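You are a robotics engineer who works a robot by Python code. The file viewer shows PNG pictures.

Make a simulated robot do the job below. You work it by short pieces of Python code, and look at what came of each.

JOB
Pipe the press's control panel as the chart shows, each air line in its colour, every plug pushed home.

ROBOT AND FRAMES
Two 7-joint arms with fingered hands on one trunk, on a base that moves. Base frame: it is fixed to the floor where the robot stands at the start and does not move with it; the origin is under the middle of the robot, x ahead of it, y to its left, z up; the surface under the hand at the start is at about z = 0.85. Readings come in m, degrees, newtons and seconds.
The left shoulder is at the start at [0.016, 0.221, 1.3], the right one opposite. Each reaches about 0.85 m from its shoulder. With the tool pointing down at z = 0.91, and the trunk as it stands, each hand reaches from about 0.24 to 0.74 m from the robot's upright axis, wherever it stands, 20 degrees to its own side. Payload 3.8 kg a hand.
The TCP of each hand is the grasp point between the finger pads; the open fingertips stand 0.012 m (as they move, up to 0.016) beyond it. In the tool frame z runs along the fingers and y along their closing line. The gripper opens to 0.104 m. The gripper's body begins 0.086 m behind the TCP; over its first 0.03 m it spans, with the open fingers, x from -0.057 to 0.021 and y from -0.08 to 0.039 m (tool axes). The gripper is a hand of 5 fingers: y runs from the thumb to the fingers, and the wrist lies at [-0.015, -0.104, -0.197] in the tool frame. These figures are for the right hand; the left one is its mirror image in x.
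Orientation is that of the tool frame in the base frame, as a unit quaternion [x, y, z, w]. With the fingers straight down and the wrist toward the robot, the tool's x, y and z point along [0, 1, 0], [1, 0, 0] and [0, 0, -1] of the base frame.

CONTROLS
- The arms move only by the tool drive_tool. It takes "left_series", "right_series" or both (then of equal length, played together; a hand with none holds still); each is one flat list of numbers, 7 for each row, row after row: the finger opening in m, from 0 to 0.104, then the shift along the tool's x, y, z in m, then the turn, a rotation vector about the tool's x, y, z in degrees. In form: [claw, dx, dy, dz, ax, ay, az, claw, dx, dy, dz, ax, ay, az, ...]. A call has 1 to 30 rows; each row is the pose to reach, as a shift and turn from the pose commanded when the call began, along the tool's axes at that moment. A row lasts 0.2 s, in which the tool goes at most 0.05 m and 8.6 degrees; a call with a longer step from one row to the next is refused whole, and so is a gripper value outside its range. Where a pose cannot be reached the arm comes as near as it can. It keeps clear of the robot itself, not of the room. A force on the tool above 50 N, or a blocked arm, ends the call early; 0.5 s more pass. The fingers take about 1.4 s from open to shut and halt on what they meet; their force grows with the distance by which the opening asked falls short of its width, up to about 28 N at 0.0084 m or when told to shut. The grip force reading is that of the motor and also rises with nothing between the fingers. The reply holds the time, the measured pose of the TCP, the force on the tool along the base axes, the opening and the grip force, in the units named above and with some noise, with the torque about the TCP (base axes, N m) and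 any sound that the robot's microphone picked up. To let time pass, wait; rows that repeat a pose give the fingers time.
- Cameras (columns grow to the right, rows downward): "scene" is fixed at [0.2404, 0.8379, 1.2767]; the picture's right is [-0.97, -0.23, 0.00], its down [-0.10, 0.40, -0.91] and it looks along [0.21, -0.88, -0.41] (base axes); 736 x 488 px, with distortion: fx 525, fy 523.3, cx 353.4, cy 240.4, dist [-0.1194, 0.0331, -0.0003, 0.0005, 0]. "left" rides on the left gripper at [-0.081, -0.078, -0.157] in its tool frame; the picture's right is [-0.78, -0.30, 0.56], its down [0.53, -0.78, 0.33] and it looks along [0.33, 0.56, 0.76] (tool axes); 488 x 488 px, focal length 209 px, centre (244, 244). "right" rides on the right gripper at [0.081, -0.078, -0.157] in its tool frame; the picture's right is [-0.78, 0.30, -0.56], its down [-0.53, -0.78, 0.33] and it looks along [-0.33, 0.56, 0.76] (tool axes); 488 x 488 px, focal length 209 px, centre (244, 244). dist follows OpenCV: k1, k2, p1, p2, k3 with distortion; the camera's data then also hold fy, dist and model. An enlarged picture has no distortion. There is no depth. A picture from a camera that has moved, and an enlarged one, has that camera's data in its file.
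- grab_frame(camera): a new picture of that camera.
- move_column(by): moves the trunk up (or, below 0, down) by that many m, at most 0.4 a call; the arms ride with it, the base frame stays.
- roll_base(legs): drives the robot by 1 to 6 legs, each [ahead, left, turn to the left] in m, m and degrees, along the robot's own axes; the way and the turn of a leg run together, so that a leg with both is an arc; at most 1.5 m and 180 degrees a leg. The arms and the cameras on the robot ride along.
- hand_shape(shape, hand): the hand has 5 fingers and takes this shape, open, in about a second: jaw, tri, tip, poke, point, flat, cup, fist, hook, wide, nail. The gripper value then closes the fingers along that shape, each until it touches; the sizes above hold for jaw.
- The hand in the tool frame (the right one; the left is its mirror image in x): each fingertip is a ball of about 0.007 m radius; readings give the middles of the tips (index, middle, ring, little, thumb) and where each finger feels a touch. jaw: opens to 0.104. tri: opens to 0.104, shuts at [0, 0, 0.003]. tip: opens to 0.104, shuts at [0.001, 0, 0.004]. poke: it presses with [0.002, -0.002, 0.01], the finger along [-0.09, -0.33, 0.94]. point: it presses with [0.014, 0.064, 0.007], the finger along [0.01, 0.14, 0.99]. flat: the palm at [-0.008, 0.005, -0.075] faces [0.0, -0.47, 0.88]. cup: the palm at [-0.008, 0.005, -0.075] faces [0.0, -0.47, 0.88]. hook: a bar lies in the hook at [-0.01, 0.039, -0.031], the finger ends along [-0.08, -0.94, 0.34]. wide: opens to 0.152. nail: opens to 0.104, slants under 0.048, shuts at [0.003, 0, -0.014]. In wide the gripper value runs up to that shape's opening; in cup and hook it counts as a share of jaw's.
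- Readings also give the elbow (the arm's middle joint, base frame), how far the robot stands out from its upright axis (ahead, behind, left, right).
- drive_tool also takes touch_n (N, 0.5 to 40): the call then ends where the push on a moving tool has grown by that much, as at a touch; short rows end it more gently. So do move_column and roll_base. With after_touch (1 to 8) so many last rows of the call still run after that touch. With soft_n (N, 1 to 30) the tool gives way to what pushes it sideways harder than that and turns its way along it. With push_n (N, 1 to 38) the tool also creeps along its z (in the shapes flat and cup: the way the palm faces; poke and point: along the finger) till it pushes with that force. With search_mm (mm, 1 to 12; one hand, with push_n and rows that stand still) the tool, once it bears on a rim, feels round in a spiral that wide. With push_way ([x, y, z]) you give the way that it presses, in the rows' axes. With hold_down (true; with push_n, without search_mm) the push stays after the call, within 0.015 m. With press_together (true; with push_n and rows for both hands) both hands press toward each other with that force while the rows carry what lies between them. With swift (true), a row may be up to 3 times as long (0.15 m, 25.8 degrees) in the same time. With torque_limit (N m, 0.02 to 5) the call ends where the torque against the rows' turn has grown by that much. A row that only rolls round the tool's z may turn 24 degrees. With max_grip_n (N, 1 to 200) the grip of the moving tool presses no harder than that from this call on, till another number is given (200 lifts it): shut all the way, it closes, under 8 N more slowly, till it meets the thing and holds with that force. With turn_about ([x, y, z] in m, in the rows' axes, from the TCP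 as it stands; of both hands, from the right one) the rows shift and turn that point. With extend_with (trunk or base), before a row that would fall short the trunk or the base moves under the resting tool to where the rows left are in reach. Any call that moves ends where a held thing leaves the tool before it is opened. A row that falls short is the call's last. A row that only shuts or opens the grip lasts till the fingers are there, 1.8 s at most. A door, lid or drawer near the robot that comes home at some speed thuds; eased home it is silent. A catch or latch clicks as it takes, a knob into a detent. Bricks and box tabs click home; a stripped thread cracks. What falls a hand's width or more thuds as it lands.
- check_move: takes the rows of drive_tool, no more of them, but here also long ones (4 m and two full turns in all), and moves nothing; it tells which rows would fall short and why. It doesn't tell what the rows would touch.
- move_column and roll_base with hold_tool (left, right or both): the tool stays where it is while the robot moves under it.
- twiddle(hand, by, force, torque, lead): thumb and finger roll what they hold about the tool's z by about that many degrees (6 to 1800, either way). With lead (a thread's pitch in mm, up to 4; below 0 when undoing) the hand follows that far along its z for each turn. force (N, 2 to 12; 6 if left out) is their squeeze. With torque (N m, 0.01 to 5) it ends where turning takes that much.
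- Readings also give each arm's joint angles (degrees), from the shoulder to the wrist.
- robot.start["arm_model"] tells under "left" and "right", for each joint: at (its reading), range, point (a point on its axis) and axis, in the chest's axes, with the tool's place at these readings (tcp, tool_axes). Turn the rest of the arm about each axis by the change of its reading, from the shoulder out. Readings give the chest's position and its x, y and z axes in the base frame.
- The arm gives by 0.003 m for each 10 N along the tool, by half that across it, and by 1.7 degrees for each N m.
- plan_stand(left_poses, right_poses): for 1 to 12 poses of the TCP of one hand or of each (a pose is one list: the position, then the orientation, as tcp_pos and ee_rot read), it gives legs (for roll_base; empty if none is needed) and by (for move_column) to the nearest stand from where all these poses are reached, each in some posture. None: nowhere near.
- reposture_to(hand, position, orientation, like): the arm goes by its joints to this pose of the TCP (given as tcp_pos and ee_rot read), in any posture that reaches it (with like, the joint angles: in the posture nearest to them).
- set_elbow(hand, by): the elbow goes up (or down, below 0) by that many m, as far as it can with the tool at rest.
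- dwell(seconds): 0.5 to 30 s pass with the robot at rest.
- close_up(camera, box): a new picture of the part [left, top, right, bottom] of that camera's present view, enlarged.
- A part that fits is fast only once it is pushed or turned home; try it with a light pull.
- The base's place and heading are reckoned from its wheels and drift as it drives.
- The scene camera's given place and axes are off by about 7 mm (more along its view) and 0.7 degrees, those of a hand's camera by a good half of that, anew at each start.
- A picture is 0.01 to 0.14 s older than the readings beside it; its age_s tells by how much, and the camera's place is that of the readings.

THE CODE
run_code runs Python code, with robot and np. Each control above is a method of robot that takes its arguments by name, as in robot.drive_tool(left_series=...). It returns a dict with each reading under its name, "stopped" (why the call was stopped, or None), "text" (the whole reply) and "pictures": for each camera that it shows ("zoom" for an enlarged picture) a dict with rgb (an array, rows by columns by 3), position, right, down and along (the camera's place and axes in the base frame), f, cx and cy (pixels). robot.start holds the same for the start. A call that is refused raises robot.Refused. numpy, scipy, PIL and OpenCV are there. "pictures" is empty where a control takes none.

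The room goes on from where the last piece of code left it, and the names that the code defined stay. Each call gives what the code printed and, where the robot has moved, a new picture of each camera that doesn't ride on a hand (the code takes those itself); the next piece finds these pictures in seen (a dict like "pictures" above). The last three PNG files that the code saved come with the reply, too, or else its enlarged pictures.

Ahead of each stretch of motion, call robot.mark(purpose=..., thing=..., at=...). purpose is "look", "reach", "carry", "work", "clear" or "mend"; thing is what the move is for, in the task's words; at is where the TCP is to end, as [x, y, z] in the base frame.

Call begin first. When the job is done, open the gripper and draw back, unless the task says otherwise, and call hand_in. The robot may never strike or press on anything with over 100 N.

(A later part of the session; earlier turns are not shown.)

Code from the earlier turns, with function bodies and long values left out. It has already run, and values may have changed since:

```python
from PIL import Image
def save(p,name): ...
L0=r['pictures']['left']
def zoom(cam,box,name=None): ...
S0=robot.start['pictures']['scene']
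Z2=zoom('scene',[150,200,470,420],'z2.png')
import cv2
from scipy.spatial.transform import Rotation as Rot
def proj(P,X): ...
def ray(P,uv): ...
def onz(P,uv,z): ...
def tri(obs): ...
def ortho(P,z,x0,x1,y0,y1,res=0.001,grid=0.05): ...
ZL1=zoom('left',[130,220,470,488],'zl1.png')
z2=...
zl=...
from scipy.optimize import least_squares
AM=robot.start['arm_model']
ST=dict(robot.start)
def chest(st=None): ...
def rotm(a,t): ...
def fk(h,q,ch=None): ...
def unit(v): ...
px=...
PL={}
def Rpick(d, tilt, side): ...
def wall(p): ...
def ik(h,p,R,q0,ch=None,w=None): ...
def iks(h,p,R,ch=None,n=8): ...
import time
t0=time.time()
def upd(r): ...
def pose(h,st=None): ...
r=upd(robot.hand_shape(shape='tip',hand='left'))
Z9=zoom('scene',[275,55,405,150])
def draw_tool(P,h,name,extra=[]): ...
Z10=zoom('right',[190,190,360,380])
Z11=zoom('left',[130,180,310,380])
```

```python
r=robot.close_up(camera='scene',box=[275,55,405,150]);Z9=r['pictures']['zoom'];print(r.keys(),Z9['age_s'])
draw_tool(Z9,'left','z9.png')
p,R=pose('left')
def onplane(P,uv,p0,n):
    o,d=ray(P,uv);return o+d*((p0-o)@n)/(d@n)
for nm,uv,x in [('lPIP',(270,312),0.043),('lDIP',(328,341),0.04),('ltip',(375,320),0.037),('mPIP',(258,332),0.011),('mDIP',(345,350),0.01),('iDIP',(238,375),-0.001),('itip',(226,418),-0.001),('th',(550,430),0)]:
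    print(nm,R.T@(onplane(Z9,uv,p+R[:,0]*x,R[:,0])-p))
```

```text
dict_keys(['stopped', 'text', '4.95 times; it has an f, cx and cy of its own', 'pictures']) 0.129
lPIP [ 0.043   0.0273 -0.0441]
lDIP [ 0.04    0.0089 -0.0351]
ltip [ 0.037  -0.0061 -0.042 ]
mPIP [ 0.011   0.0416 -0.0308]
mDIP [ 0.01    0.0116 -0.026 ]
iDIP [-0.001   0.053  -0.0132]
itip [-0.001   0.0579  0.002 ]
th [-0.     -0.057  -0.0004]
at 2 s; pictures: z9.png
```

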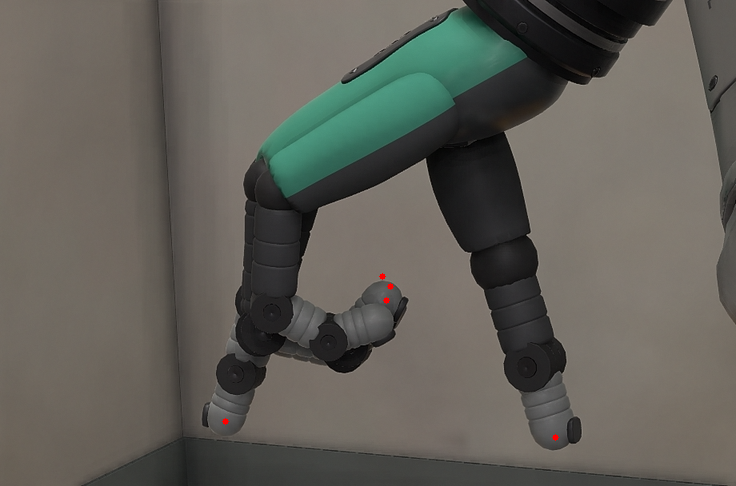

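```python
UP=np.array([0,0,1.])
def Rins(lean_deg,th):
    a=np.radians(lean_deg);l=np.array([np.cos(a),np.sin(a),0]);t=np.radians(th)
    z=-UP*np.cos(t)-l*np.sin(t);x=l*np.cos(t)-UP*np.sin(t);return np.stack([x,np.cross(z,x),z],1)
def Rpk(d,tilt):
    d=unit([d[0],d[1],0]);t=np.radians(tilt);z=-UP*np.cos(t)+d*np.sin(t);x=d*np.cos(t)+UP*np.sin(t);return np.stack([x,np.cross(z,x),z],1)
PORT={k:onz(Z2,z2[k],0.8885) for k in z2}
for k in zl: PORT[k]=tri([(Z2,z2[k]),(ZL1,zl[k])])[0]
def mk_rows(h,poses,ops,p0=None,R0=None):
    if p0 is None: p0,R0=pose(h)
    out=[]
    for (p,R),o in zip(poses,ops):
        out+= [float(o)]+list(map(float,R0.T@(p-p0)))+list(map(float,np.degrees(Rot.from_matrix(R0.T@R).as_rotvec())))
    return out
def chk(h,poses):
    r=robot.check_move(**{h+'_series':mk_rows(h,poses,[0.03]*len(poses))});return r['text'].split('fingertips')[0]
c,d=PL['B2f']
seq=[(c+[0,0,0.05],Rpk(d,40)),(c,Rpk(d,40)),(np.array([0.5,-0.2,1.1]),Rpk(d,40)@rotm([0,0,1],np.radians(-90))),(np.array([0.47,-0.17,1.28]),Rins(180,50)),(PORT[8]+[0,0,0.05],Rins(180,50))]
print(chk('right',seq[:4]))
q=np.array(ST['right_joint angles'])
for p,R in seq:
    q,e=ik('right',p,R,q);print(q.round(0),round(e,2),fk('right',q)[2][3])
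for k,le in [(8,180),(9,180),(13,180),(3,180),(3,200),(6,180),(6,205),(7,180),(7,205),(14,180),(17,180),(18,180)]:
    qq,e=ik('right',PORT[k]+[0,0,0.02],Rins(le,50),q);print('R',k,le,qq.round(0),round(e,2),fk('right',qq)[2][3])
q=np.array(ST['left_joint angles'])
for p,le in [((0.47,-0.17,0.96),90),((0.47,-0.1,0.96),80)]+[(PORT[k]+[0,0,0.02],le) for k,le in [(1,90),(10,80),(11,80),(12,90),(2,120),(5,80),(4,170),(15,180),(16,180)]]:
    qq,e=ik('left',np.array(p),Rins(le,28),q);print('L',np.round(p,2),le,qq.round(0),round(e,2),fk('left',qq)[2][3])
```

```text
every row is in reach
right 
[ 22.  -6. -11.  75. -51. -79. 127.] 0.0 [ 0.1489 -0.1864  1.0398]
[ 23.  -5. -12.  65. -51. -74. 134.] 0.0 [ 0.1524 -0.1903  1.0412]
[  7.  38. -24. 133. -20. -66.  54.] 0.0 [ 0.0662 -0.3896  1.0648]
[ 60.  68. -33. 125.  88. -60. -54.] 0.01 [ 0.1344 -0.4861  1.2574]
[ 32.   6. -68.  93.   1. -46. -28.] 0.0 [ 0.1755 -0.2236  1.0529]
R 8 180 [ 30.   5. -68.  88.  -2. -41. -27.] 0.0 [ 0.1675 -0.221   1.0479]
R 9 180 [ 28.  14. -67.  97.   0. -42. -28.] 0.0 [ 0.158  -0.2645  1.0462]
R 13 180 [ 44.   0. -68.  66.  17. -29. -36.] 0.0 [ 0.2239 -0.1953  1.0934]
R 3 180 [ 20.   6. -73.  99. -16. -50. -21.] 0.0 [ 0.1177 -0.2212  1.0241]
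R 3 200 [ 30.  14. -76. 101.  14. -37. -42.] 0.0 [ 0.163  -0.2644  1.049 ]
R 6 180 [ 13.  40. -64. 124.  -6. -39. -23.] 0.0 [ 0.0787 -0.3896  1.0678]
R 6 205 [ 35.  51. -78. 119.  45. -20. -64.] 0.01 [ 0.1374 -0.4289  1.1318]
R 7 180 [  8.  41. -66. 128. -15. -42. -20.] 0.0 [ 0.0563 -0.39    1.0632]
R 7 205 [ 36.  53. -85. 125.  23. -20. -43.] 0.0 [ 0.134  -0.4344  1.1364]
R 14 180 [ 42.   9. -68.  75.  18. -30. -37.] 0.0 [ 0.2177 -0.2391  1.0866]
R 17 180 [ 16.  44. -47. 110.  36. -28. -58.] 0.0 [ 0.0948 -0.4061  1.086 ]
R 18 180 [ 28.  43. -54. 101.  45. -25. -61.] 0.0 [ 0.1337 -0.4037  1.1024]
L [ 0.47 -0.17  0.96] 90 [ 40.   5. -63.  89.  12. -65.  77.] 0.0 [0.2111 0.2228 1.0797]
L [ 0.47 -0.1   0.96] 80 [ 33.  15. -52.  98.  25. -61.  56.] 0.0 [0.1855 0.2767 1.0659]
L [0.4  0.28 0.91] 90 [-13.  78. -19. 113.  71. -20.  33.] 0.0 [0.0264 0.505  1.2238]
L [0.43 0.09 0.91] 80 [ 20.  51. -46. 112.  44. -42.  47.] 0.0 [0.1007 0.4336 1.1147]
L [0.53 0.26 0.91] 80 [ 18.  30.  -5.  81.  62. -64.  -7.] 0.0 [0.1187 0.3636 1.0638]
L [0.57 0.26 0.91] 90 [ 22.  29. -10.  78.  56. -57.   6.] 0.0 [0.1354 0.3606 1.0699]
L [0.36 0.29 0.91] 120 [-40.  45.   9. 130.  19. -43.  71.] 0.02 [-0.0955  0.4318  1.128 ]
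L [0.33 0.11 0.91] 80 [ 16.  68. -56. 129.  27. -33.  70.] 0.0 [0.065  0.4842 1.1777]
L [0.34 0.15 0.91] 170 [  -8.   19.  -41.  125.  -38. -104.  123.] 0.0 [-0.0072  0.3006  1.0178]
L [0.55 0.08 0.91] 180 [  34.   -2.  -44.   71.  -24. -102.  134.] 0.0 [0.193  0.1912 1.0669]
L [0.54 0.04 0.91] 180 [  38.   -5.  -51.   65.  -20. -104.  140.] 0.0 [0.2052 0.1716 1.0802]
at 2 s; pictures: scene
```

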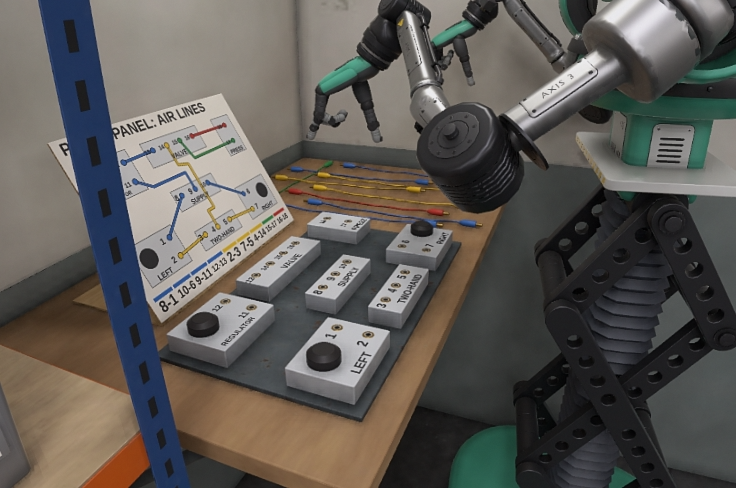

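```python
robot.mark(purpose='reach',thing='blue air line 8-1 (stand clear of the wall)',at=[0.3215,-0.341,1.1115])
r=upd(robot.roll_base(legs=[[0,0.07,0]]));print(r['text'])
ZL3=zoom('left',[130,220,488,488],'zl3.png')
ZR3=zoom('right',[0,100,320,420],'zr3.png')
```

```text
t: 3.5
left_tcp_pos: [0.4623, 0.0553, 1.0702]
left_ee_rot: [0.707, 0.708, 0.0, 0.0]
left_force: [0.2, 0.3, 0.7]
left_wrist_torque: [0.02, 0.02, 0.02]
left_opening: 0.104
left_finger_force: 0.0
left_shape: tip
left_fingertips: [[-0.0009, 0.0579, 0.002], [0.0097, -0.003, -0.047], [0.025, -0.0078, -0.0551], [0.0361, -0.0085, -0.0621], [-0.0002, -0.0603, 0.0018]]
left_joint angles: [49.1, 14.5, -54.2, 109.2, 17.8, -103.2, 57.9]
left_elbow: [0.2423, 0.3399, 1.118]
right_tcp_pos: [0.3223, -0.3408, 1.1112]
right_ee_rot: [0.707, 0.707, 0.0, 0.0]
right_force: [0.3, 0.3, 0.9]
right_wrist_torque: [0.01, 0.03, 0.0]
right_opening: 0.1039
right_finger_force: 0.0
right_shape: tip
right_fingertips: [[0.0011, 0.058, 0.0021], [-0.0087, -0.0048, -0.0472], [-0.0251, -0.0076, -0.0546], [-0.0378, -0.0091, -0.0615], [0.0003, -0.06, 0.0023]]
right_joint angles: [-15.9, 38.9, 46.6, 136.4, 58.1, -97.6, 3.7]
right_elbow: [-0.03, -0.3492, 1.091]
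trunk travel left (down, up): [-0.371, 0.085]
robot x, y, heading: [-0.0006, 0.0701, 0.2]
stands out: [0.53, 0.318, 0.336, 0.488]
chest position: [-0.0234, 0.0691, 1.3015]
chest axes: [[0.9998, 0.0011, -0.0208], [-0.0011, 1.0, 0.0002], [0.0208, -0.0002, 0.9998]]
at 3 s; pictures: scene, zl3.png, zr3.png
```

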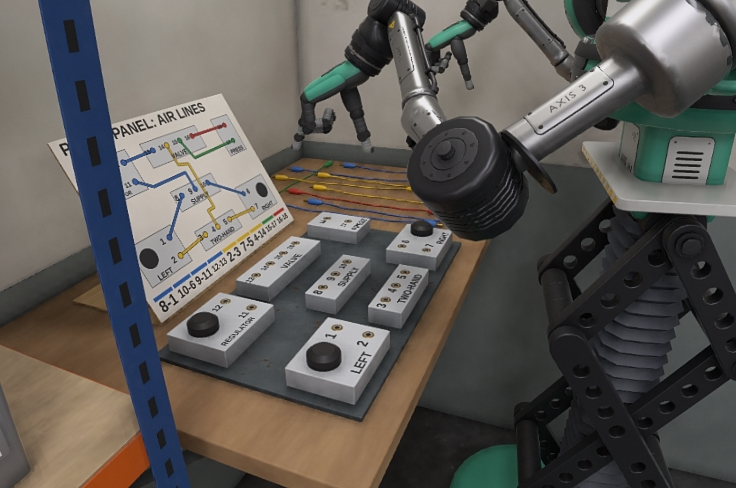

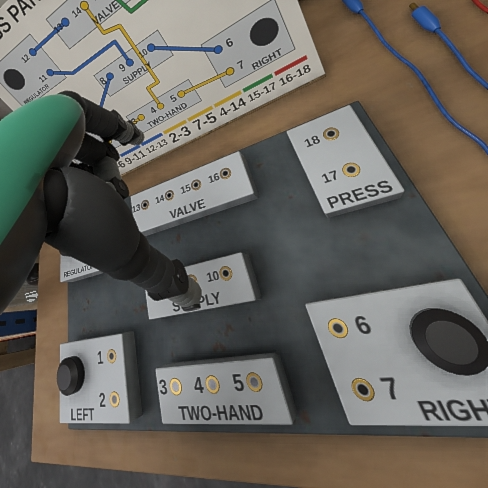

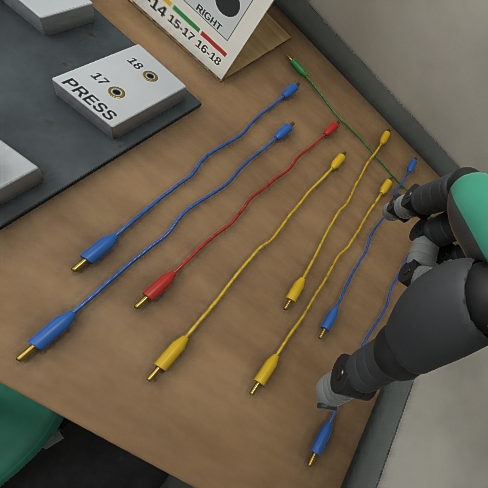

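```python
CORR={c:np.zeros(6) for c in('scene','left','right')}
def cam_fix(P,c,corr=None):
    e=CORR[c] if corr is None else corr
    M=np.stack([P['right'],P['down'],P['along']],1).astype(float)
    u,_,vt=np.linalg.svd(M);M=u@vt
    Q=dict(P);Q['position']=np.asarray(P['position'])+M@e[:3];M2=M@Rot.from_rotvec(e[3:]).as_matrix()
    Q['right'],Q['down'],Q['along']=M2[:,0],M2[:,1],M2[:,2];return Q
def grab(c):
    return robot.grab_frame(camera=c)['pictures'][c]
def zoom_at(c,X,half,P=None,minpx=None):
    P=P or grab(c);Q=cam_fix(P,c);H,W=P['rgb'].shape[:2]
    dz=(np.asarray(X)-Q['position'])@Q['along']
    if dz<0.03: return None
    uv=proj(Q,X)
    if not(3<uv[0]<W-3 and 3<uv[1]<H-3): return None
    off=np.hypot(uv[0]-P['cx'],uv[1]-P['cy'])/P['f']
    s=max(half*P['f']/dz*np.sqrt(1+off*off),minpx or H/14);s=min(s,H/2);sx=s*W/H
    cx=np.clip(uv[0],sx,W-sx);cy=np.clip(uv[1],s,H-s)
    return zoom(c,[float(cx-sx),float(cy-s),float(cx+sx),float(cy+s)])
def patch(Q,X,half,res,ax=np.array([-1.,0,0]),ay=np.array([0,-1.,0])):
    n=int(round(half/res));g=np.arange(-n,n+1)*res
    pts=np.asarray(X)+g[:,None,None]*ax+g[None,:,None]*ay
    uv=proj(Q,pts).astype(np.float32)-0.5
    return cv2.remap(np.asarray(Q['rgb']).astype(np.uint8),uv[...,0],uv[...,1],cv2.INTER_LINEAR),pts
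def find_ring(Z,c,X,half=0.022):
    Q=cam_fix(Z,c);res=0.0002;im,pts=patch(Q,X,half,res);f=im.astype(np.float32)
    g=np.clip((f[...,0]-f[...,2])/(f[...,0]+f[...,2]+20),0,0.25)
    n=48;yy,xx=np.mgrid[-n:n+1,-n:n+1];rr=np.hypot(yy,xx)*res
    T=cv2.GaussianBlur(((rr>0.0047)&(rr<0.0075)).astype(np.float32),(0,0),1.5)
    m=cv2.matchTemplate(g,T,cv2.TM_CCOEFF_NORMED);i,j=np.unravel_index(m.argmax(),m.shape)
    di=dj=0
    if 0<i<m.shape[0]-1 and 0<j<m.shape[1]-1:
        di=(m[i-1,j]-m[i+1,j])/(2*(m[i-1,j]-2*m[i,j]+m[i+1,j]));dj=(m[i,j-1]-m[i,j+1])/(2*(m[i,j-1]-2*m[i,j]+m[i,j+1]))
    Y=pts[i+n,j+n]+res*np.array([-di,-dj,0])
    return proj(Q,Y),float(m.max()),Y,im
OBS=[];VIEW=[0]
def strip(P): return {k:v for k,v in P.items() if k!='rgb'}
def see_ports(c,keys=None,thr=0.8,add=True):
    P=grab(c);out={};VIEW[0]+=1
    for k in (keys or PORT):
        Z=zoom_at(c,PORT[k],0.025,P)
        if Z is None: continue
        uv,s,Y,im=find_ring(Z,c,PORT[k])
        if s>thr:
            out[k]=(round(s,2),((Y-PORT[k])[:2]*1000).round(1).tolist())
            if add: OBS.append((c,VIEW[0],k,strip(Z),uv))
    return out
for c in('scene','left','right'): print(c,see_ports(c))
save(grab('left'),'left.png')
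```

```text
scene {1: (0.95, [-4.5, 1.2]), 2: (0.94, [-3.5, 0.2]), 3: (0.94, [-3.5, 0.4]), 4: (0.93, [-3.6, 0.1]), 5: (0.93, [-3.2, -0.4]), 6: (0.92, [-2.8, -0.3]), 7: (0.92, [-2.9, -2.1]), 8: (0.94, [-3.6, 2.0]), 9: (0.93, [-3.8, 2.3]), 10: (0.93, [0.2, -0.1]), 11: (0.95, [-5.8, 2.9]), 12: (0.95, [-0.7, 0.9]), 13: (0.95, [-0.2, -0.2]), 14: (0.94, [-0.6, -0.3]), 15: (0.93, [-5.2, 2.5]), 16: (0.93, [-3.6, 1.7]), 17: (0.92, [-2.9, 1.4]), 18: (0.92, [-3.4, 1.7])}
left {1: (0.97, [1.8, -1.5]), 2: (0.97, [2.5, -1.6]), 3: (0.98, [2.2, -2.6]), 4: (0.97, [1.9, -2.4]), 5: (0.98, [2.0, -1.9]), 6: (0.98, [1.9, -1.7]), 7: (0.97, [2.3, -2.6]), 10: (0.98, [5.2, -3.4]), 13: (1.0, [-10.6, -10.1]), 14: (0.97, [6.2, -7.8]), 15: (0.97, [0.5, -1.8]), 16: (0.97, [1.4, -2.3]), 17: (0.98, [0.6, -1.3]), 18: (0.98, [-0.0, -1.4])}
right {15: (0.86, [-7.1, -5.0]), 16: (0.96, [-5.9, -5.3]), 17: (0.97, [-6.1, -5.0]), 18: (0.97, [-6.8, -4.5])}
at 3 s; pictures: left.png
```

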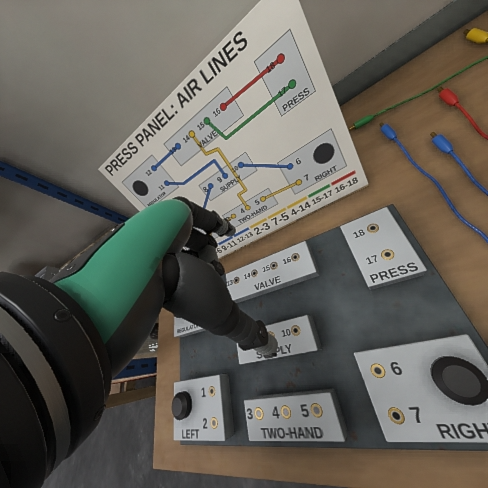

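```python
OBS=[o for o in OBS if not(o[0]=='left' and o[2]==13)]
def find_ring(Z,c,X,half=0.022):
    Q=cam_fix(Z,c);res=0.0002;im,pts=patch(Q,X,half,res);f=im.astype(np.float32)
    g=np.clip((f[...,0]-f[...,2])/(f[...,0]+f[...,2]+20),0,0.25)+np.random.default_rng(0).normal(0,0.01,f.shape[:2]).astype(np.float32)
    n=48;yy,xx=np.mgrid[-n:n+1,-n:n+1];rr=np.hypot(yy,xx)*res
    T=cv2.GaussianBlur(((rr>0.0047)&(rr<0.0075)).astype(np.float32),(0,0),1.5)
    m=cv2.matchTemplate(g.astype(np.float32),T,cv2.TM_CCOEFF_NORMED);i,j=np.unravel_index(m.argmax(),m.shape)
    di=dj=0
    if 0<i<m.shape[0]-1 and 0<j<m.shape[1]-1:
        di=(m[i-1,j]-m[i+1,j])/(2*(m[i-1,j]-2*m[i,j]+m[i+1,j]));dj=(m[i,j-1]-m[i,j+1])/(2*(m[i,j-1]-2*m[i,j]+m[i,j+1]))
    Y=pts[i+n,j+n]+res*np.array([-di,-dj,0])
    return proj(Q,Y),float(m.max()),Y,im
ZPRIOR=[0.888,0.005]
def ba(verbose=True):
    keys=sorted(PORT);cams=['scene','left','right'];views=sorted({o[1] for o in OBS if o[0]!='scene'})
    pre=[]
    for c,v,k,Z,uv in OBS:
        M=np.stack([Z['right'],Z['down'],Z['along']],1);u,_,vt=np.linalg.svd(M);M=u@vt
        pre.append((cams.index(c),views.index(v) if c!='scene' else -1,keys.index(k),M,np.asarray(Z['position']),unit([(uv[0]-Z['cx'])/Z['f'],(uv[1]-Z['cy'])/Z['f'],1])))
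    ci,vi,ki=[np.array([p[i] for p in pre]) for i in range(3)];Ms=np.array([p[3] for p in pre]);Os=np.array([p[4] for p in pre]);Ds=np.array([p[5] for p in pre])
    sig=np.array([[.006]*3+[.012]*3,[.003]*3+[.006]*3,[.003]*3+[.006]*3]);vs=np.array([.0004]*3+[.001]*3)
    def res(x,raw=False):
        P=np.c_[x[:36].reshape(18,2),np.full(18,x[36])];C=x[37:55].reshape(3,6);V=np.r_[x[55:].reshape(-1,6),np.zeros((1,6))]
        E=C[ci]+V[vi];Xc=np.einsum('nji,nj->ni',Ms,P[ki]-Os)-E[:,:3];Xc=Rot.from_rotvec(E[:,3:]).inv().apply(Xc)
        r=Xc-Ds*(Xc*Ds).sum(1)[:,None]
        if raw: return np.linalg.norm(r,axis=1)
        return np.r_[(r/0.0002).ravel(),(C/sig).ravel(),(V[:-1]/vs).ravel(),(x[36]-ZPRIOR[0])/ZPRIOR[1]]
    x0=np.r_[np.array([PORT[k][:2] for k in keys]).ravel(),PORT[1][2],np.concatenate([CORR[c] for c in cams]),np.zeros(6*len(views))]
    s=least_squares(res,x0,loss='soft_l1',f_scale=3,x_scale=0.001);x=s.x
    for i,k in enumerate(keys): PORT[k]=np.r_[x[2*i:2*i+2],x[36]]
    for i,c in enumerate(cams): CORR[c]=x[37+6*i:43+6*i]
    if verbose:
        r=res(x,True);print('rms mm %.2f max %.2f z %.4f'%(np.sqrt((r**2).mean())*1e3,r.max()*1e3,x[36]))
        for c in cams: print(c,(CORR[c][:3]*1e3).round(1),np.degrees(CORR[c][3:]).round(2))
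        V=x[55:].reshape(-1,6);print('view shifts mm',(np.linalg.norm(V[:,:3],axis=1)*1e3).round(1),'deg',np.degrees(np.linalg.norm(V[:,3:],axis=1)).round(2))
ba()
print({k:PORT[k][:2].round(4).tolist() for k in sorted(PORT)})
from scipy.interpolate import PchipInterpolator
from scipy.spatial.transform import Slerp
from scipy.ndimage import gaussian_filter1d
def dense(keys,N=400,smooth=0.05):
    # keys: list of (s,p,R,opening), s from 0 to 1; corners are rounded
    s=np.array([k[0] for k in keys],float);g=np.linspace(0,1,N+1)
    P=np.stack([np.interp(g,s,[k[1][i] for k in keys]) for i in range(3)],1);O=np.interp(g,s,[k[3] for k in keys])
    Qs=Slerp(s,Rot.from_matrix([k[2] for k in keys]))(g).as_quat()
    for i in range(1,N+1):
        if Qs[i]@Qs[i-1]<0: Qs[i]*=-1
    A=np.c_[P,Qs]
    if smooth and len(keys)>2:
        B=np.r_[2*A[0]-A[:0:-1],A,2*A[-1]-A[-2::-1]];A=gaussian_filter1d(B,smooth*N,axis=0)[N:2*N+1]
    return A[:,:3],Rot.from_quat(A[:,3:]),O
def plan(paths,v=0.04,w=8.0,smooth=0.05,nmin=2):
    D={}
    for h,keys in paths.items():
        p0,R0=pose(h);D[h]=dense([(0,p0,R0,OPEN[h])]+list(keys),smooth=smooth)
    step=np.zeros(400)+1e-9
    for h,(P,Rr,O) in D.items():
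        step=np.maximum(step,np.maximum(np.linalg.norm(np.diff(P,axis=0),axis=1)/v,np.degrees((Rr[:-1].inv()*Rr[1:]).magnitude())/w))
    cum=np.r_[0,np.cumsum(step)];L=cum[-1];n=max(nmin,1)
    while True:
        i=np.arange(n);sp=np.minimum(1,np.minimum((i+1)/2.2,(n-i)/2.8))
        if sp.sum()>=L: break
        n+=1
    tt=np.cumsum(sp)/sp.sum()*L;g=np.clip(np.interp(tt,cum,np.arange(401)),0,400);out={}
    for h,(P,Rr,O) in D.items():
        Rs=Slerp(np.arange(401),Rr)(g).as_matrix()
        out[h]=([(np.array([np.interp(a,np.arange(401),P[:,j]) for j in range(3)]),Rs[m]) for m,a in enumerate(g)],np.interp(g,np.arange(401),O))
    return out
OPEN={'left':0.104,'right':0.104}
def brief(r):
    print('t',r.get('t'),'stopped:',r['stopped'])
    for h in('left','right'):
        print(' ',h,r[h+'_tcp_pos'],'F',r[h+'_force'],'T',r[h+'_wrist_torque'],'open',r[h+'_opening'],r[h+'_finger_force'],'q',r[h+'_joint angles'],'elb',r[h+'_elbow'])
    ex=[k for k in r if k not in robot.start and k!='pictures']
    if ex: print('  extra',{k:r[k] for k in ex})
def check(pl):
    n=len(next(iter(pl.values()))[0]);idx=np.unique(np.linspace(0,n-1,min(n,30)).round().astype(int))
    r=robot.check_move(**{h+'_series':mk_rows(h,[ps[i] for i in idx],[os[i] for i in idx]) for h,(ps,os) in pl.items()})
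    t=' | '.join(l for l in r['text'].split('\n') if 'fingertips' not in l);print(n,'rows:',t);return 'every row is in reach' in r['text']
def run(pl,hold=1,quiet=False,**kw):
    pl={h:(list(ps)+[ps[-1]]*hold,list(os)+[os[-1]]*hold) for h,(ps,os) in pl.items()}
    n=len(next(iter(pl.values()))[0]);ref={h:pose(h) for h in pl};a=0;parts=int(np.ceil(n/30));size=int(np.ceil(n/parts))
    while a<n:
        b=min(n,a+size)
        r=upd(robot.drive_tool(**{h+'_series':mk_rows(h,ps[a:b],os[a:b],*ref[h]) for h,(ps,os) in pl.items()},**kw))
        for h,(ps,os) in pl.items(): ref[h]=ps[b-1];OPEN[h]=float(os[b-1])
        if r['stopped']: break
        a=b
    if not quiet: brief(r)
    return r
def mark(purpose,thing,at): robot.mark(purpose=purpose,thing=thing,at=[round(float(a),4) for a in at])
Zp=zoom_at('right',PL['B2f'][0],0.04);save(Zp,'a.png');Zs=zoom_at('scene',PL['B2f'][0],0.04);save(Zs,'b.png');Zl=zoom_at('left',PL['B2f'][0],0.04);save(Zl,'c.png')
```

```text
rms mm 0.04 max 0.07 z 0.8849
scene [ 0.8 -0.5  1.2] [-0.12 -0.15  0.95]
left [-0.2  1.3 -0.5] [-0.01  0.37 -0.23]
right [ 1.2 -1.3  0.1] [0.02 0.16 0.11]
view shifts mm [0. 0.] deg [0.01 0.01]
{1: [0.3997, 0.2791], 2: [0.3562, 0.2867], 3: [0.3497, 0.1961], 4: [0.342, 0.1515], 5: [0.3343, 0.1069], 6: [0.3534, 0.0119], 7: [0.3099, 0.0195], 8: [0.4486, 0.179], 9: [0.4408, 0.1344], 10: [0.4331, 0.0898], 11: [0.5312, 0.2564], 12: [0.5757, 0.2486], 13: [0.563, 0.1642], 14: [0.5558, 0.1216], 15: [0.5484, 0.079], 16: [0.541, 0.0365], 17: [0.4728, -0.08], 18: [0.5173, -0.0877]}
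at 3 s; pictures: a.png, b.png, c.png
```

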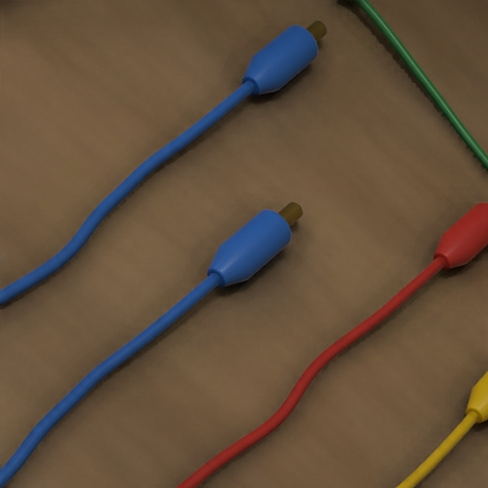

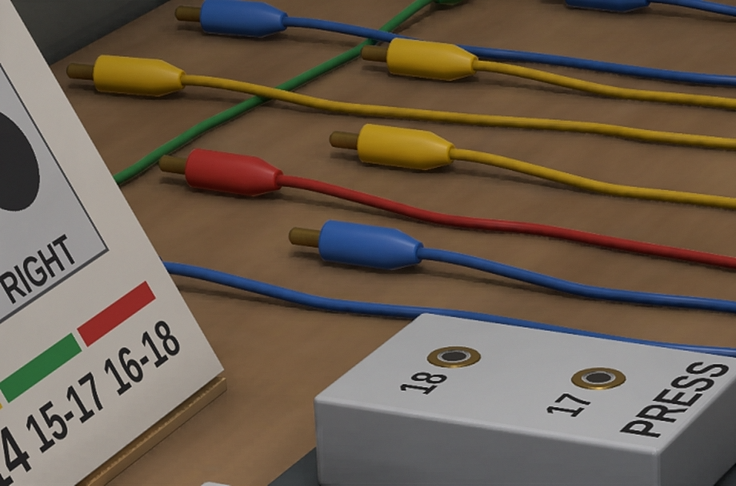

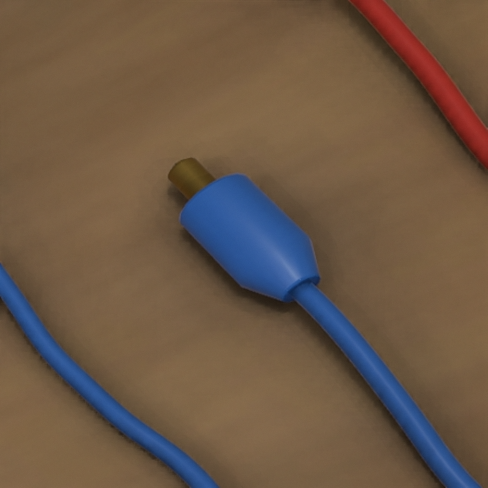

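```python
SH=dict(r=0.0075,Lc=0.024,Lt=0.011,r2=0.0035,rp=0.00275,Lp=0.014)
def cmask(rgb,col):
    im=cv2.GaussianBlur(np.asarray(rgb).astype(np.uint8),(0,0),0.8);hsv=cv2.cvtColor(im,cv2.COLOR_RGB2HSV);H,S,V=[hsv[...,i].astype(int) for i in range(3)]
    if col=='blue': m=(H>98)&(H<122)&(S>95)&(V>30)
    elif col=='yellow': m=(H>=20)&(H<32)&(S>165)&(V>60)
    elif col=='red': m=((H<6)|(H>170))&(S>140)&(V>35)
    else: m=(H>52)&(H<76)&(S>110)&(V>30)
    m=m.astype(np.uint8);m=cv2.morphologyEx(m,cv2.MORPH_CLOSE,np.ones((3,3)));return cv2.morphologyEx(m,cv2.MORPH_OPEN,np.ones((3,3)))
def basis(d):
    a=unit(np.cross(d,[0.3,0.2,0.93] if abs(d[2])<0.8 else [1,0,0]));return a,np.cross(d,a)
TH=np.linspace(0,2*np.pi,48,endpoint=False)
def rings(s,d,lst):
    a,b=basis(d);C=np.cos(TH)[:,None]*a+np.sin(TH)[:,None]*b
    return np.concatenate([s+d*t+r*C for t,r in lst])
def body_pts(s,d,sh=None):
    sh=sh or SH;return rings(s,d,[(0,sh['r']),(-sh['Lc'],sh['r']),(-sh['Lc']-sh['Lt'],sh['r2'])])
def pin_pts(s,d): return rings(s,d,[(0,SH['rp']),(SH['Lp']-0.001,SH['rp']),(SH['Lp'],SH['rp']*0.6)])
from scipy.spatial import ConvexHull
def sdist(uv,pts):
    E=ConvexHull(uv).equations;return (pts@E[:,:2].T+E[:,2]).max(1)
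def overlay(Z,c,s,d,pts=None,extra=()):
    Q=cam_fix(Z,c);im=np.ascontiguousarray(np.asarray(Z['rgb']).astype(np.uint8)).copy()
    for X in (body_pts(s,d),pin_pts(s,d)):
        uv=proj(Q,X)-0.5;hh=uv[ConvexHull(uv).vertices];cv2.polylines(im,[(hh*16).astype(np.int32)],True,(255,255,255),1,cv2.LINE_AA,4)
    if pts is not None:
        for p in pts[::4]: im[int(p[1]),int(p[0])]=(255,0,255)
    for X in extra:
        uv=proj(Q,X)-0.5;cv2.drawMarker(im,(int(round(uv[0])),int(round(uv[1]))),(0,255,255),cv2.MARKER_CROSS,9,1)
    return im
def sheet(ims,name):
    h=max(i.shape[0] for i in ims);Image.fromarray(np.hstack([np.pad(i,((0,h-i.shape[0]),(0,4),(0,0))) for i in ims])).save(name)
def fit_plug(views,col,s0,d0,sp=0.01,sd=0.3,cons=None,shape=False,recentre=True,name='fit.png',extra=(),gates=(0.006,0.003,0.0015,0.001)):
    # views: list of (Z,cam). s: centre of the body's front face, d: way of the pin
    views=[v for v in views if v[0] is not None]
    s0=np.array(s0,float);d0=unit(d0);a,b=basis(d0);V=[]
    for Z,c in views:
        Q=cam_fix(Z,c);m=cmask(Z['rgb'],col);ppm=Q['f']/((s0-Q['position'])@Q['along'])
        cs=cv2.findContours(m,cv2.RETR_LIST,cv2.CHAIN_APPROX_NONE)[0]
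        pts=np.concatenate([x[:,0,:] for x in cs]).astype(float)+0.5 if cs else np.zeros((0,2))
        H,W=m.shape;pts=pts[(pts[:,0]>2)&(pts[:,1]>2)&(pts[:,0]<W-2)&(pts[:,1]<H-2)]
        V.append((Q,m,pts,ppm))
    names=['r','Lc','Lt','r2'];x=np.zeros(9 if shape else 5)
    def un(x):
        sh=dict(SH)
        if shape:
            for i,n in enumerate(names): sh[n]+=x[5+i]
        return s0+x[:3],unit(d0+(a*x[3]+b*x[4])*30),sh
    if recentre:
        A=np.eye(3)*(0.001/sp)**2;B=A@(s0-d0*0.016)
        for Q,m,pts,ppm in V:
            k=max(3,int(0.007*ppm));mm=cv2.morphologyEx(m,cv2.MORPH_OPEN,cv2.getStructuringElement(cv2.MORPH_ELLIPSE,(k,k)))
            n,_,stt,cen=cv2.connectedComponentsWithStats(mm)
            if n<2: continue
            j=1+np.argmin(np.linalg.norm(cen[1:]-proj(Q,s0-d0*0.016),axis=1));o,dd=ray(Q,cen[j]);M=np.eye(3)-np.outer(dd,dd);A+=M;B+=M@o
        x[:3]=np.linalg.solve(A,B)+d0*0.016-s0
    for gate in gates:
        s,d,sh=un(x);sel=[]
        for Q,m,pts,ppm in V:
            e=sdist(proj(Q,body_pts(s,d,sh)),pts)/ppm;k=np.abs(e)<gate
            cord=proj(Q,rings(s,d,[(-sh['Lc']-sh['Lt']+0.0005,0.003),(-0.045,0.004)]))
            k&=sdist(cord,pts)>0
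            sel.append(pts[k])
        def res(x):
            s,d,sh=un(x);X=body_pts(s,d,sh);r=[]
            for (Q,m,pts,ppm),pp in zip(V,sel):
                if len(pp)==0: continue
                e=(sdist(proj(Q,X),pp)+0.5)/ppm;sc=gate/5
                r.append(np.sign(e)*np.sqrt(np.log1p((e/sc)**2))*sc/0.0002*np.sqrt(1000/ppm/2))
            r+= [x[:3]/sp,x[3:5]*30/sd]
            if cons is not None: r.append(np.atleast_1d(cons(s,d)))
            return np.concatenate(r)
        x=least_squares(res,x,x_scale=0.001,diff_step=None,max_nfev=30).x
    s,d,sh=un(x);info=[]
    for (Q,m,pts,ppm),pp in zip(V,sel):
        e=(sdist(proj(Q,body_pts(s,d,sh)),pp)+0.5)/ppm if len(pp) else np.array([9.]);info.append((round(len(pp)/ppm*1000),round(float(np.median(np.abs(e)))*1000,2)))
    if shape: SH.update(sh)
    if name: sheet([overlay(Z,c,s,d,pp,extra) for (Z,c),pp in zip(views,sel)],name)
    print('plug',s.round(4),d.round(3),'edge mm/err',info)
    return s,d
c,d=PL['B2f']
s,d=fit_plug([(Zp,'right'),(Zs,'scene'),(Zl,'left')],'blue',c+d*0.014,d,shape=True);print(SH)
```

```text
plug [ 0.6074 -0.2478  0.856 ] [ 0.985 -0.171 -0.004] edge mm/err [(68, 0.16), (82, 0.12), (78, 0.14)]
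{'r': np.float64(0.006683019813486741), 'Lc': np.float64(0.023714865716858744), 'Lt': np.float64(0.01576613311992184), 'r2': np.float64(-0.0014629026166857084), 'rp': 0.00275, 'Lp': 0.014}
at 3 s; pictures: fit.png
```

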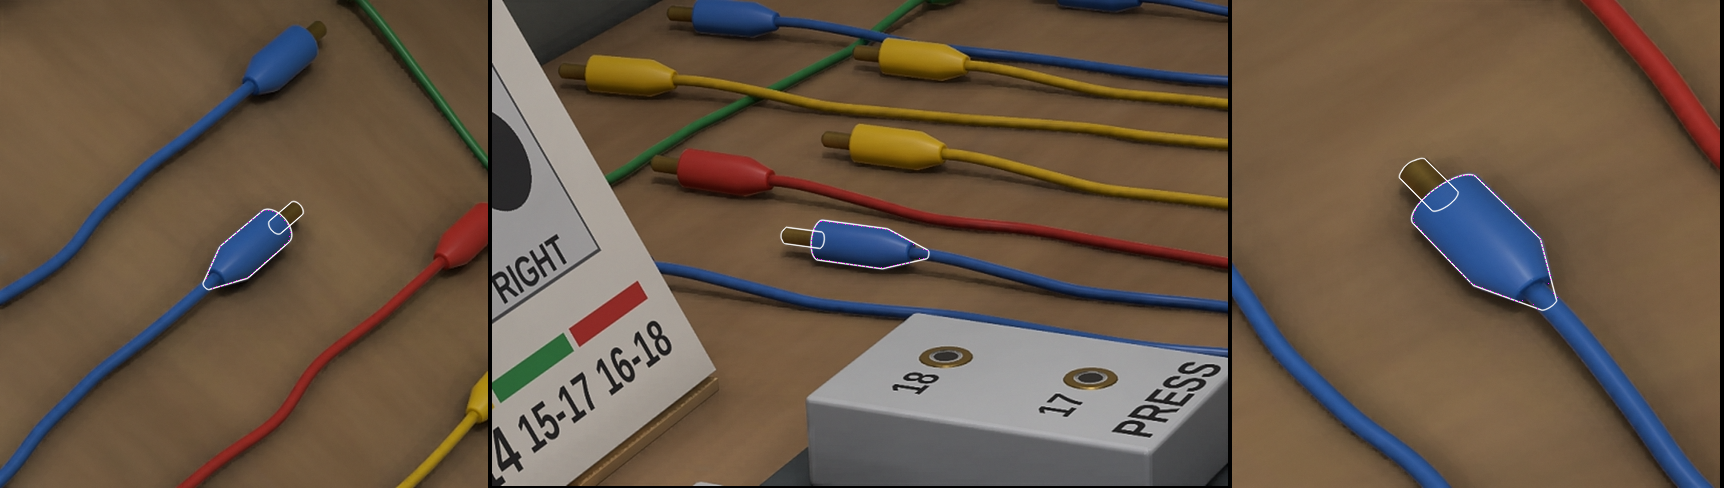

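```python
SH.update(r=0.0069,Lc=0.024,Lt=0.010,r2=0.0035,rp=0.0025,Lp=0.014)
s,d=fit_plug([(Zp,'right'),(Zs,'scene'),(Zl,'left')],'blue',s,d,name=None)
GP={'right':np.array([0.0007,0,0.003]),'left':np.array([-0.0005,0,0.003])};GD=0.0145;TILT=42
def pick_pose(s,d,tilt=TILT):
    R=Rpk(d,tilt);return s-d*GD-R@GP['right'],R
pg,Rg=pick_pose(s,d)
LW=(np.array([0.45,0.09,1.0]),Rins(85,28))
pl=plan({'right':[(0.8,pg+[-0.02,-0.005,0.07],Rg@rotm([0,0,1],np.radians(-8)),0.036),(1,pg+[0,0,0.028],Rg,0.032)],'left':[(1,LW[0],LW[1],0.036)]})
if check(pl):
    mark('reach','blue air line 8-1, far plug',pg+[0,0,0.028]);run(pl)
    print(ST['right_fingertips'])
    for c in('left','right'): print(c,see_ports(c))
    ba()
    s,d=fit_plug([(zoom_at(c,s-d*0.01,0.04),c) for c in('right','scene','left')],'blue',s,d,sp=0.003,recentre=False)
    sheet([grab('left')['rgb'],grab('right')['rgb']],'hands.png')
```

```text
plug [ 0.6075 -0.2481  0.8555] [ 0.983 -0.182 -0.029] edge mm/err [(59, 0.23), (74, 0.24), (71, 0.14)]
16 rows: every row is in reach
t 7.3 stopped: None
  left [0.4494, 0.088, 0.9984] F [0.0, 0.2, 0.0] T [0.02, 0.03, 0.0] open 0.03 0.1 q [24.4, 32.7, -39.4, 117.1, 32.4, -66.0, 54.9] elb [0.1381, 0.4355, 1.0767]
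  right [0.5903, -0.243, 0.8864] F [0.2, 0.0, -0.8] T [0.03, -0.04, -0.03] open 0.0309 0.0 q [23.3, 11.8, -21.4, 73.9, -34.4, -79.0, 136.7] elb [0.1504, -0.2003, 1.0449]
  extra {"left joints allow a turn about the tool's z of": [210.0, -120.0], "right joints allow a turn about the tool's z of": [190.0, -130.0]}
[[-0.0003, 0.0229, 0.0037], [-0.0087, -0.0048, -0.0472], [-0.0249, -0.0068, -0.0552], [-0.0364, -0.0081, -0.0623], [0.0, -0.0243, 0.0028]]
left {1: (0.96, [-0.0, 2.5]), 3: (0.96, [-0.2, 2.2]), 4: (0.96, [-0.2, 2.2]), 5: (0.95, [-0.2, 2.1]), 6: (0.96, [-0.1, 1.7]), 7: (0.95, [-0.3, 1.7]), 8: (0.95, [0.3, 2.3]), 10: (0.96, [0.3, 2.0]), 16: (0.95, [1.0, 1.7]), 17: (0.95, [0.7, 1.0]), 18: (0.94, [1.2, 0.8])}
right {}
rms mm 0.05 max 0.14 z 0.8820
scene [ 1.6  3.4 -2.8] [-0.12 -0.28  0.9 ]
left [-1.3  2.7  2.4] [-0.16  0.34 -0.3 ]
right [-0.6 -2.5  0.4] [ 0.02  0.13 -0.02]
view shifts mm [0.3 0.  0.3] deg [0.02 0.   0.02]
plug [ 0.6097 -0.2463  0.8527] [ 0.982 -0.189 -0.004] edge mm/err [(26, 0.48), (51, 0.13), (47, 0.13)]
at 7 s; pictures: scene, fit.png, hands.png
```

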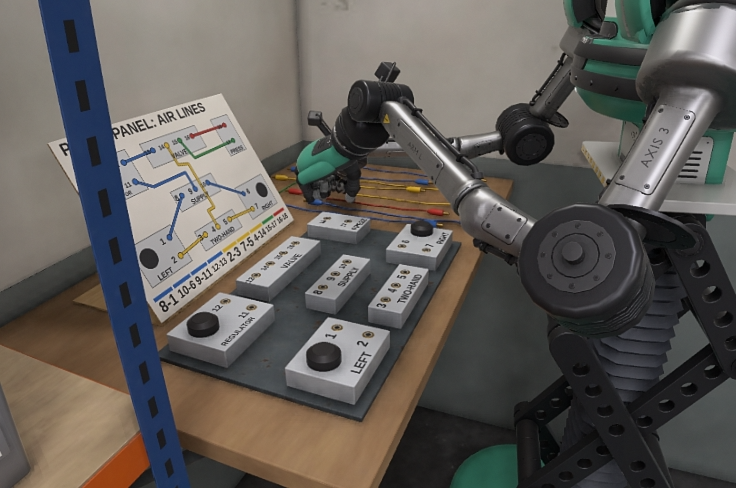

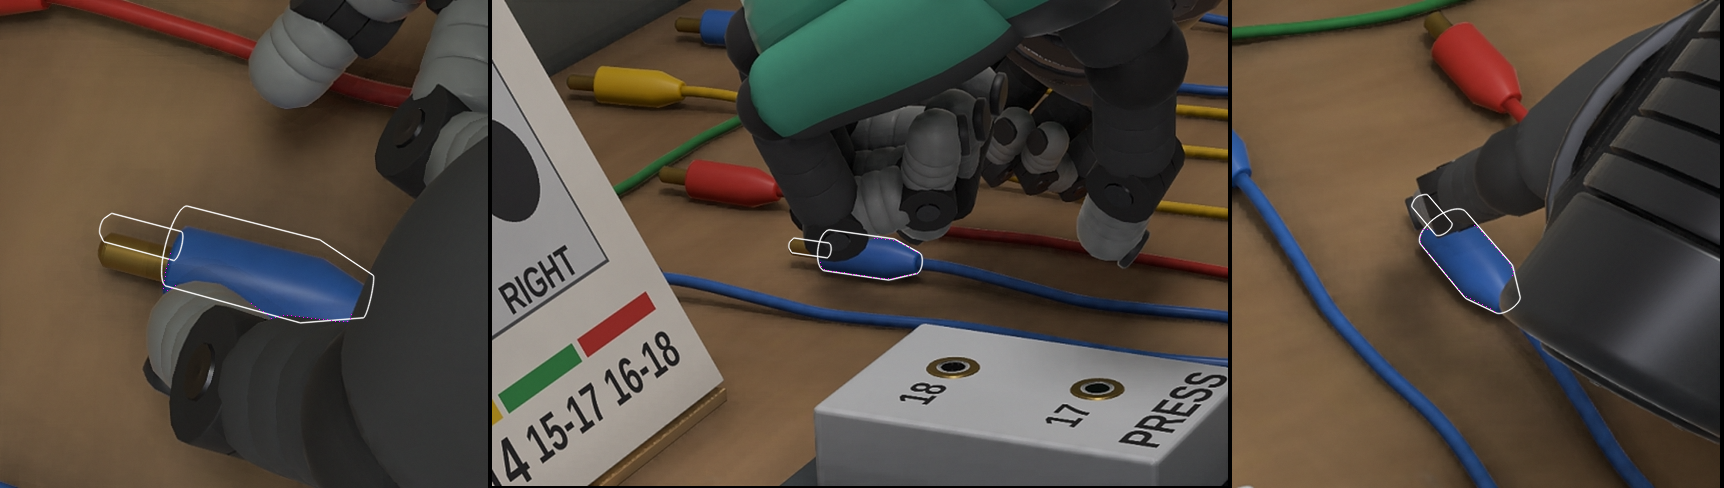

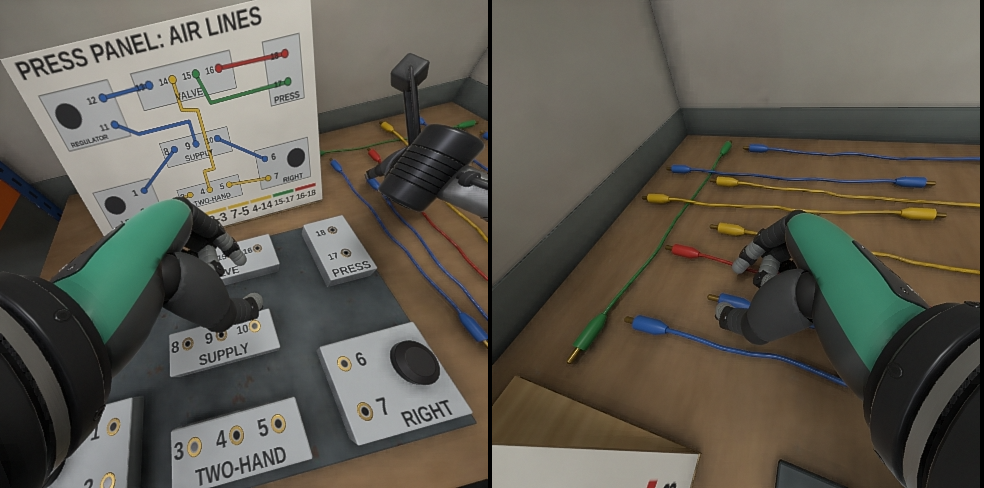

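```python
import io,contextlib
COL={'B':'blue','Y':'yellow','R':'red','G':'green'}
LM={};LD={};LOBS=[]
for k,(c,d_) in PL.items(): LM[k]=c+d_*0.014+[0,-0.002,-0.003];LD[k]=d_
def quiet(f,*a,**k):
    with contextlib.redirect_stdout(io.StringIO()) as o: r=f(*a,**k)
    return r,o.getvalue()
def see_lm(k,Z,c,view,ims):
    if Z is None: return
    uv=proj(cam_fix(Z,c),LM[k]);H,W=Z['rgb'].shape[:2]
    if not(10<uv[0]<W-10 and 10<uv[1]<H-10): return
    (s1,d1),t=quiet(fit_plug,[(Z,c)],COL[k[0]],LM[k],LD[k],sp=0.006,sd=0.1,cons=lambda s,d:[d[2]/0.02],name=None)
    L,e=eval(t.split('err')[1])[0]
    if L>50 and e<0.3 and np.linalg.norm(s1-LM[k])<0.015:
        LOBS.append((c,view,k,strip(Z),proj(cam_fix(Z,c),s1)));print(k,c,view,L,e,((s1-LM[k])*1e3).round(1),d1.round(2))
        if c=='right' and view>3: LD[k]=d1
print([(o[0],o[1]) for o in OBS if o[2]==18],VIEW)
ims=[];Pr=grab('right');Ps=grab('scene');Pl=grab('left')
for k in ['B1f','Rf','Y1f','Y2f','Y3f','B3f','B4f','Y2n','B3n','Gl','Gr','B2n','Rn','B1n']:
    see_lm(k,zoom_at('right',LM[k],0.04,Pr),'right',5,ims)
    see_lm(k,zoom_at('scene',LM[k],0.04,Ps),'scene',1,ims)
    see_lm(k,zoom_at('left',LM[k],0.04,Pl),'left',4,ims)
for k in ['B1f','B2f','Rf']:
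    see_lm(k,Zp,'right',3,ims)
see_lm('B2f',Zs,'scene',1,ims);see_lm('B2f',Zl,'left',2,ims)
for k in ['B2n','Rn','B1n','Y2n','B3n']: see_lm(k,ZR3,'right',3,ims)
```

```text
[('scene', 1), ('left', 2), ('right', 3), ('left', 4)] [5]
B1f right 5 78 0.06 [ 8.5  3.4 -3.2] [ 0.99 -0.13  0.  ]
B1f left 4 63 0.09 [12.1 -3.8 -5.5] [ 0.99 -0.14 -0.  ]
Rf right 5 77 0.06 [ 6.2  2.3 -2.6] [ 0.98 -0.2  -0.  ]
Rf scene 1 73 0.11 [ 6.7 -2.8 -2.6] [ 0.97 -0.24 -0.01]
Rf left 4 65 0.1 [ 9.  -4.  -4.4] [ 0.98 -0.2  -0.  ]
Y1f right 5 74 0.06 [3.1 4.  0. ] [ 0.99 -0.17 -0.  ]
Y2f right 5 79 0.08 [ 7.9  1.3 -1.3] [ 1.   -0.08 -0.  ]
Y2f left 4 71 0.13 [ 9.8 -3.7 -2.3] [ 1.   -0.09 -0.  ]
Y3f right 5 81 0.11 [3.5 4.2 1. ] [ 0.98 -0.18 -0.01]
B3f right 5 78 0.07 [ 9.2 -4.4 -4.4] [ 0.99 -0.11 -0.  ]
B4f right 5 83 0.1 [-2.  -3.9 -3.6] [ 0.99 -0.17 -0.  ]
Y2n right 5 95 0.08 [ 2.5  2.5 -0.8] [-1.    0.08 -0.  ]
B3n right 5 95 0.07 [ 0.6 -1.5 -3.1] [-0.99  0.14  0.01]
B3n scene 1 71 0.25 [ 4.8 -8.5 -4.3] [-0.99  0.16  0.  ]
Rn scene 1 71 0.1 [ 5.5 -5.5 -4.3] [-0.97  0.23  0.01]
B1f right 3 60 0.1 [12.3  1.3 -6.5] [ 0.99 -0.13 -0.01]
B2f right 3 61 0.09 [ 9.8  1.9 -8.9] [ 0.99 -0.17 -0.01]
B2f scene 1 75 0.15 [ 7.2 -8.9 -5.7] [ 0.98 -0.2  -0.01]
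B2f left 2 71 0.07 [ 6.7 -1.2 -7.1] [ 0.99 -0.17 -0.  ]
B2n right 3 79 0.18 [-6.9  5.5 -8.9] [-0.99  0.17  0.  ]
Rn right 3 61 0.15 [ 6.5  1.1 -4.4] [-0.98  0.18  0.  ]
B1n right 3 66 0.21 [  7.8   5.1 -11.5] [-0.99  0.13  0.  ]
at 7 s; pictures: 146_zoom.png, 147_zoom.png, 148_zoom.png
```

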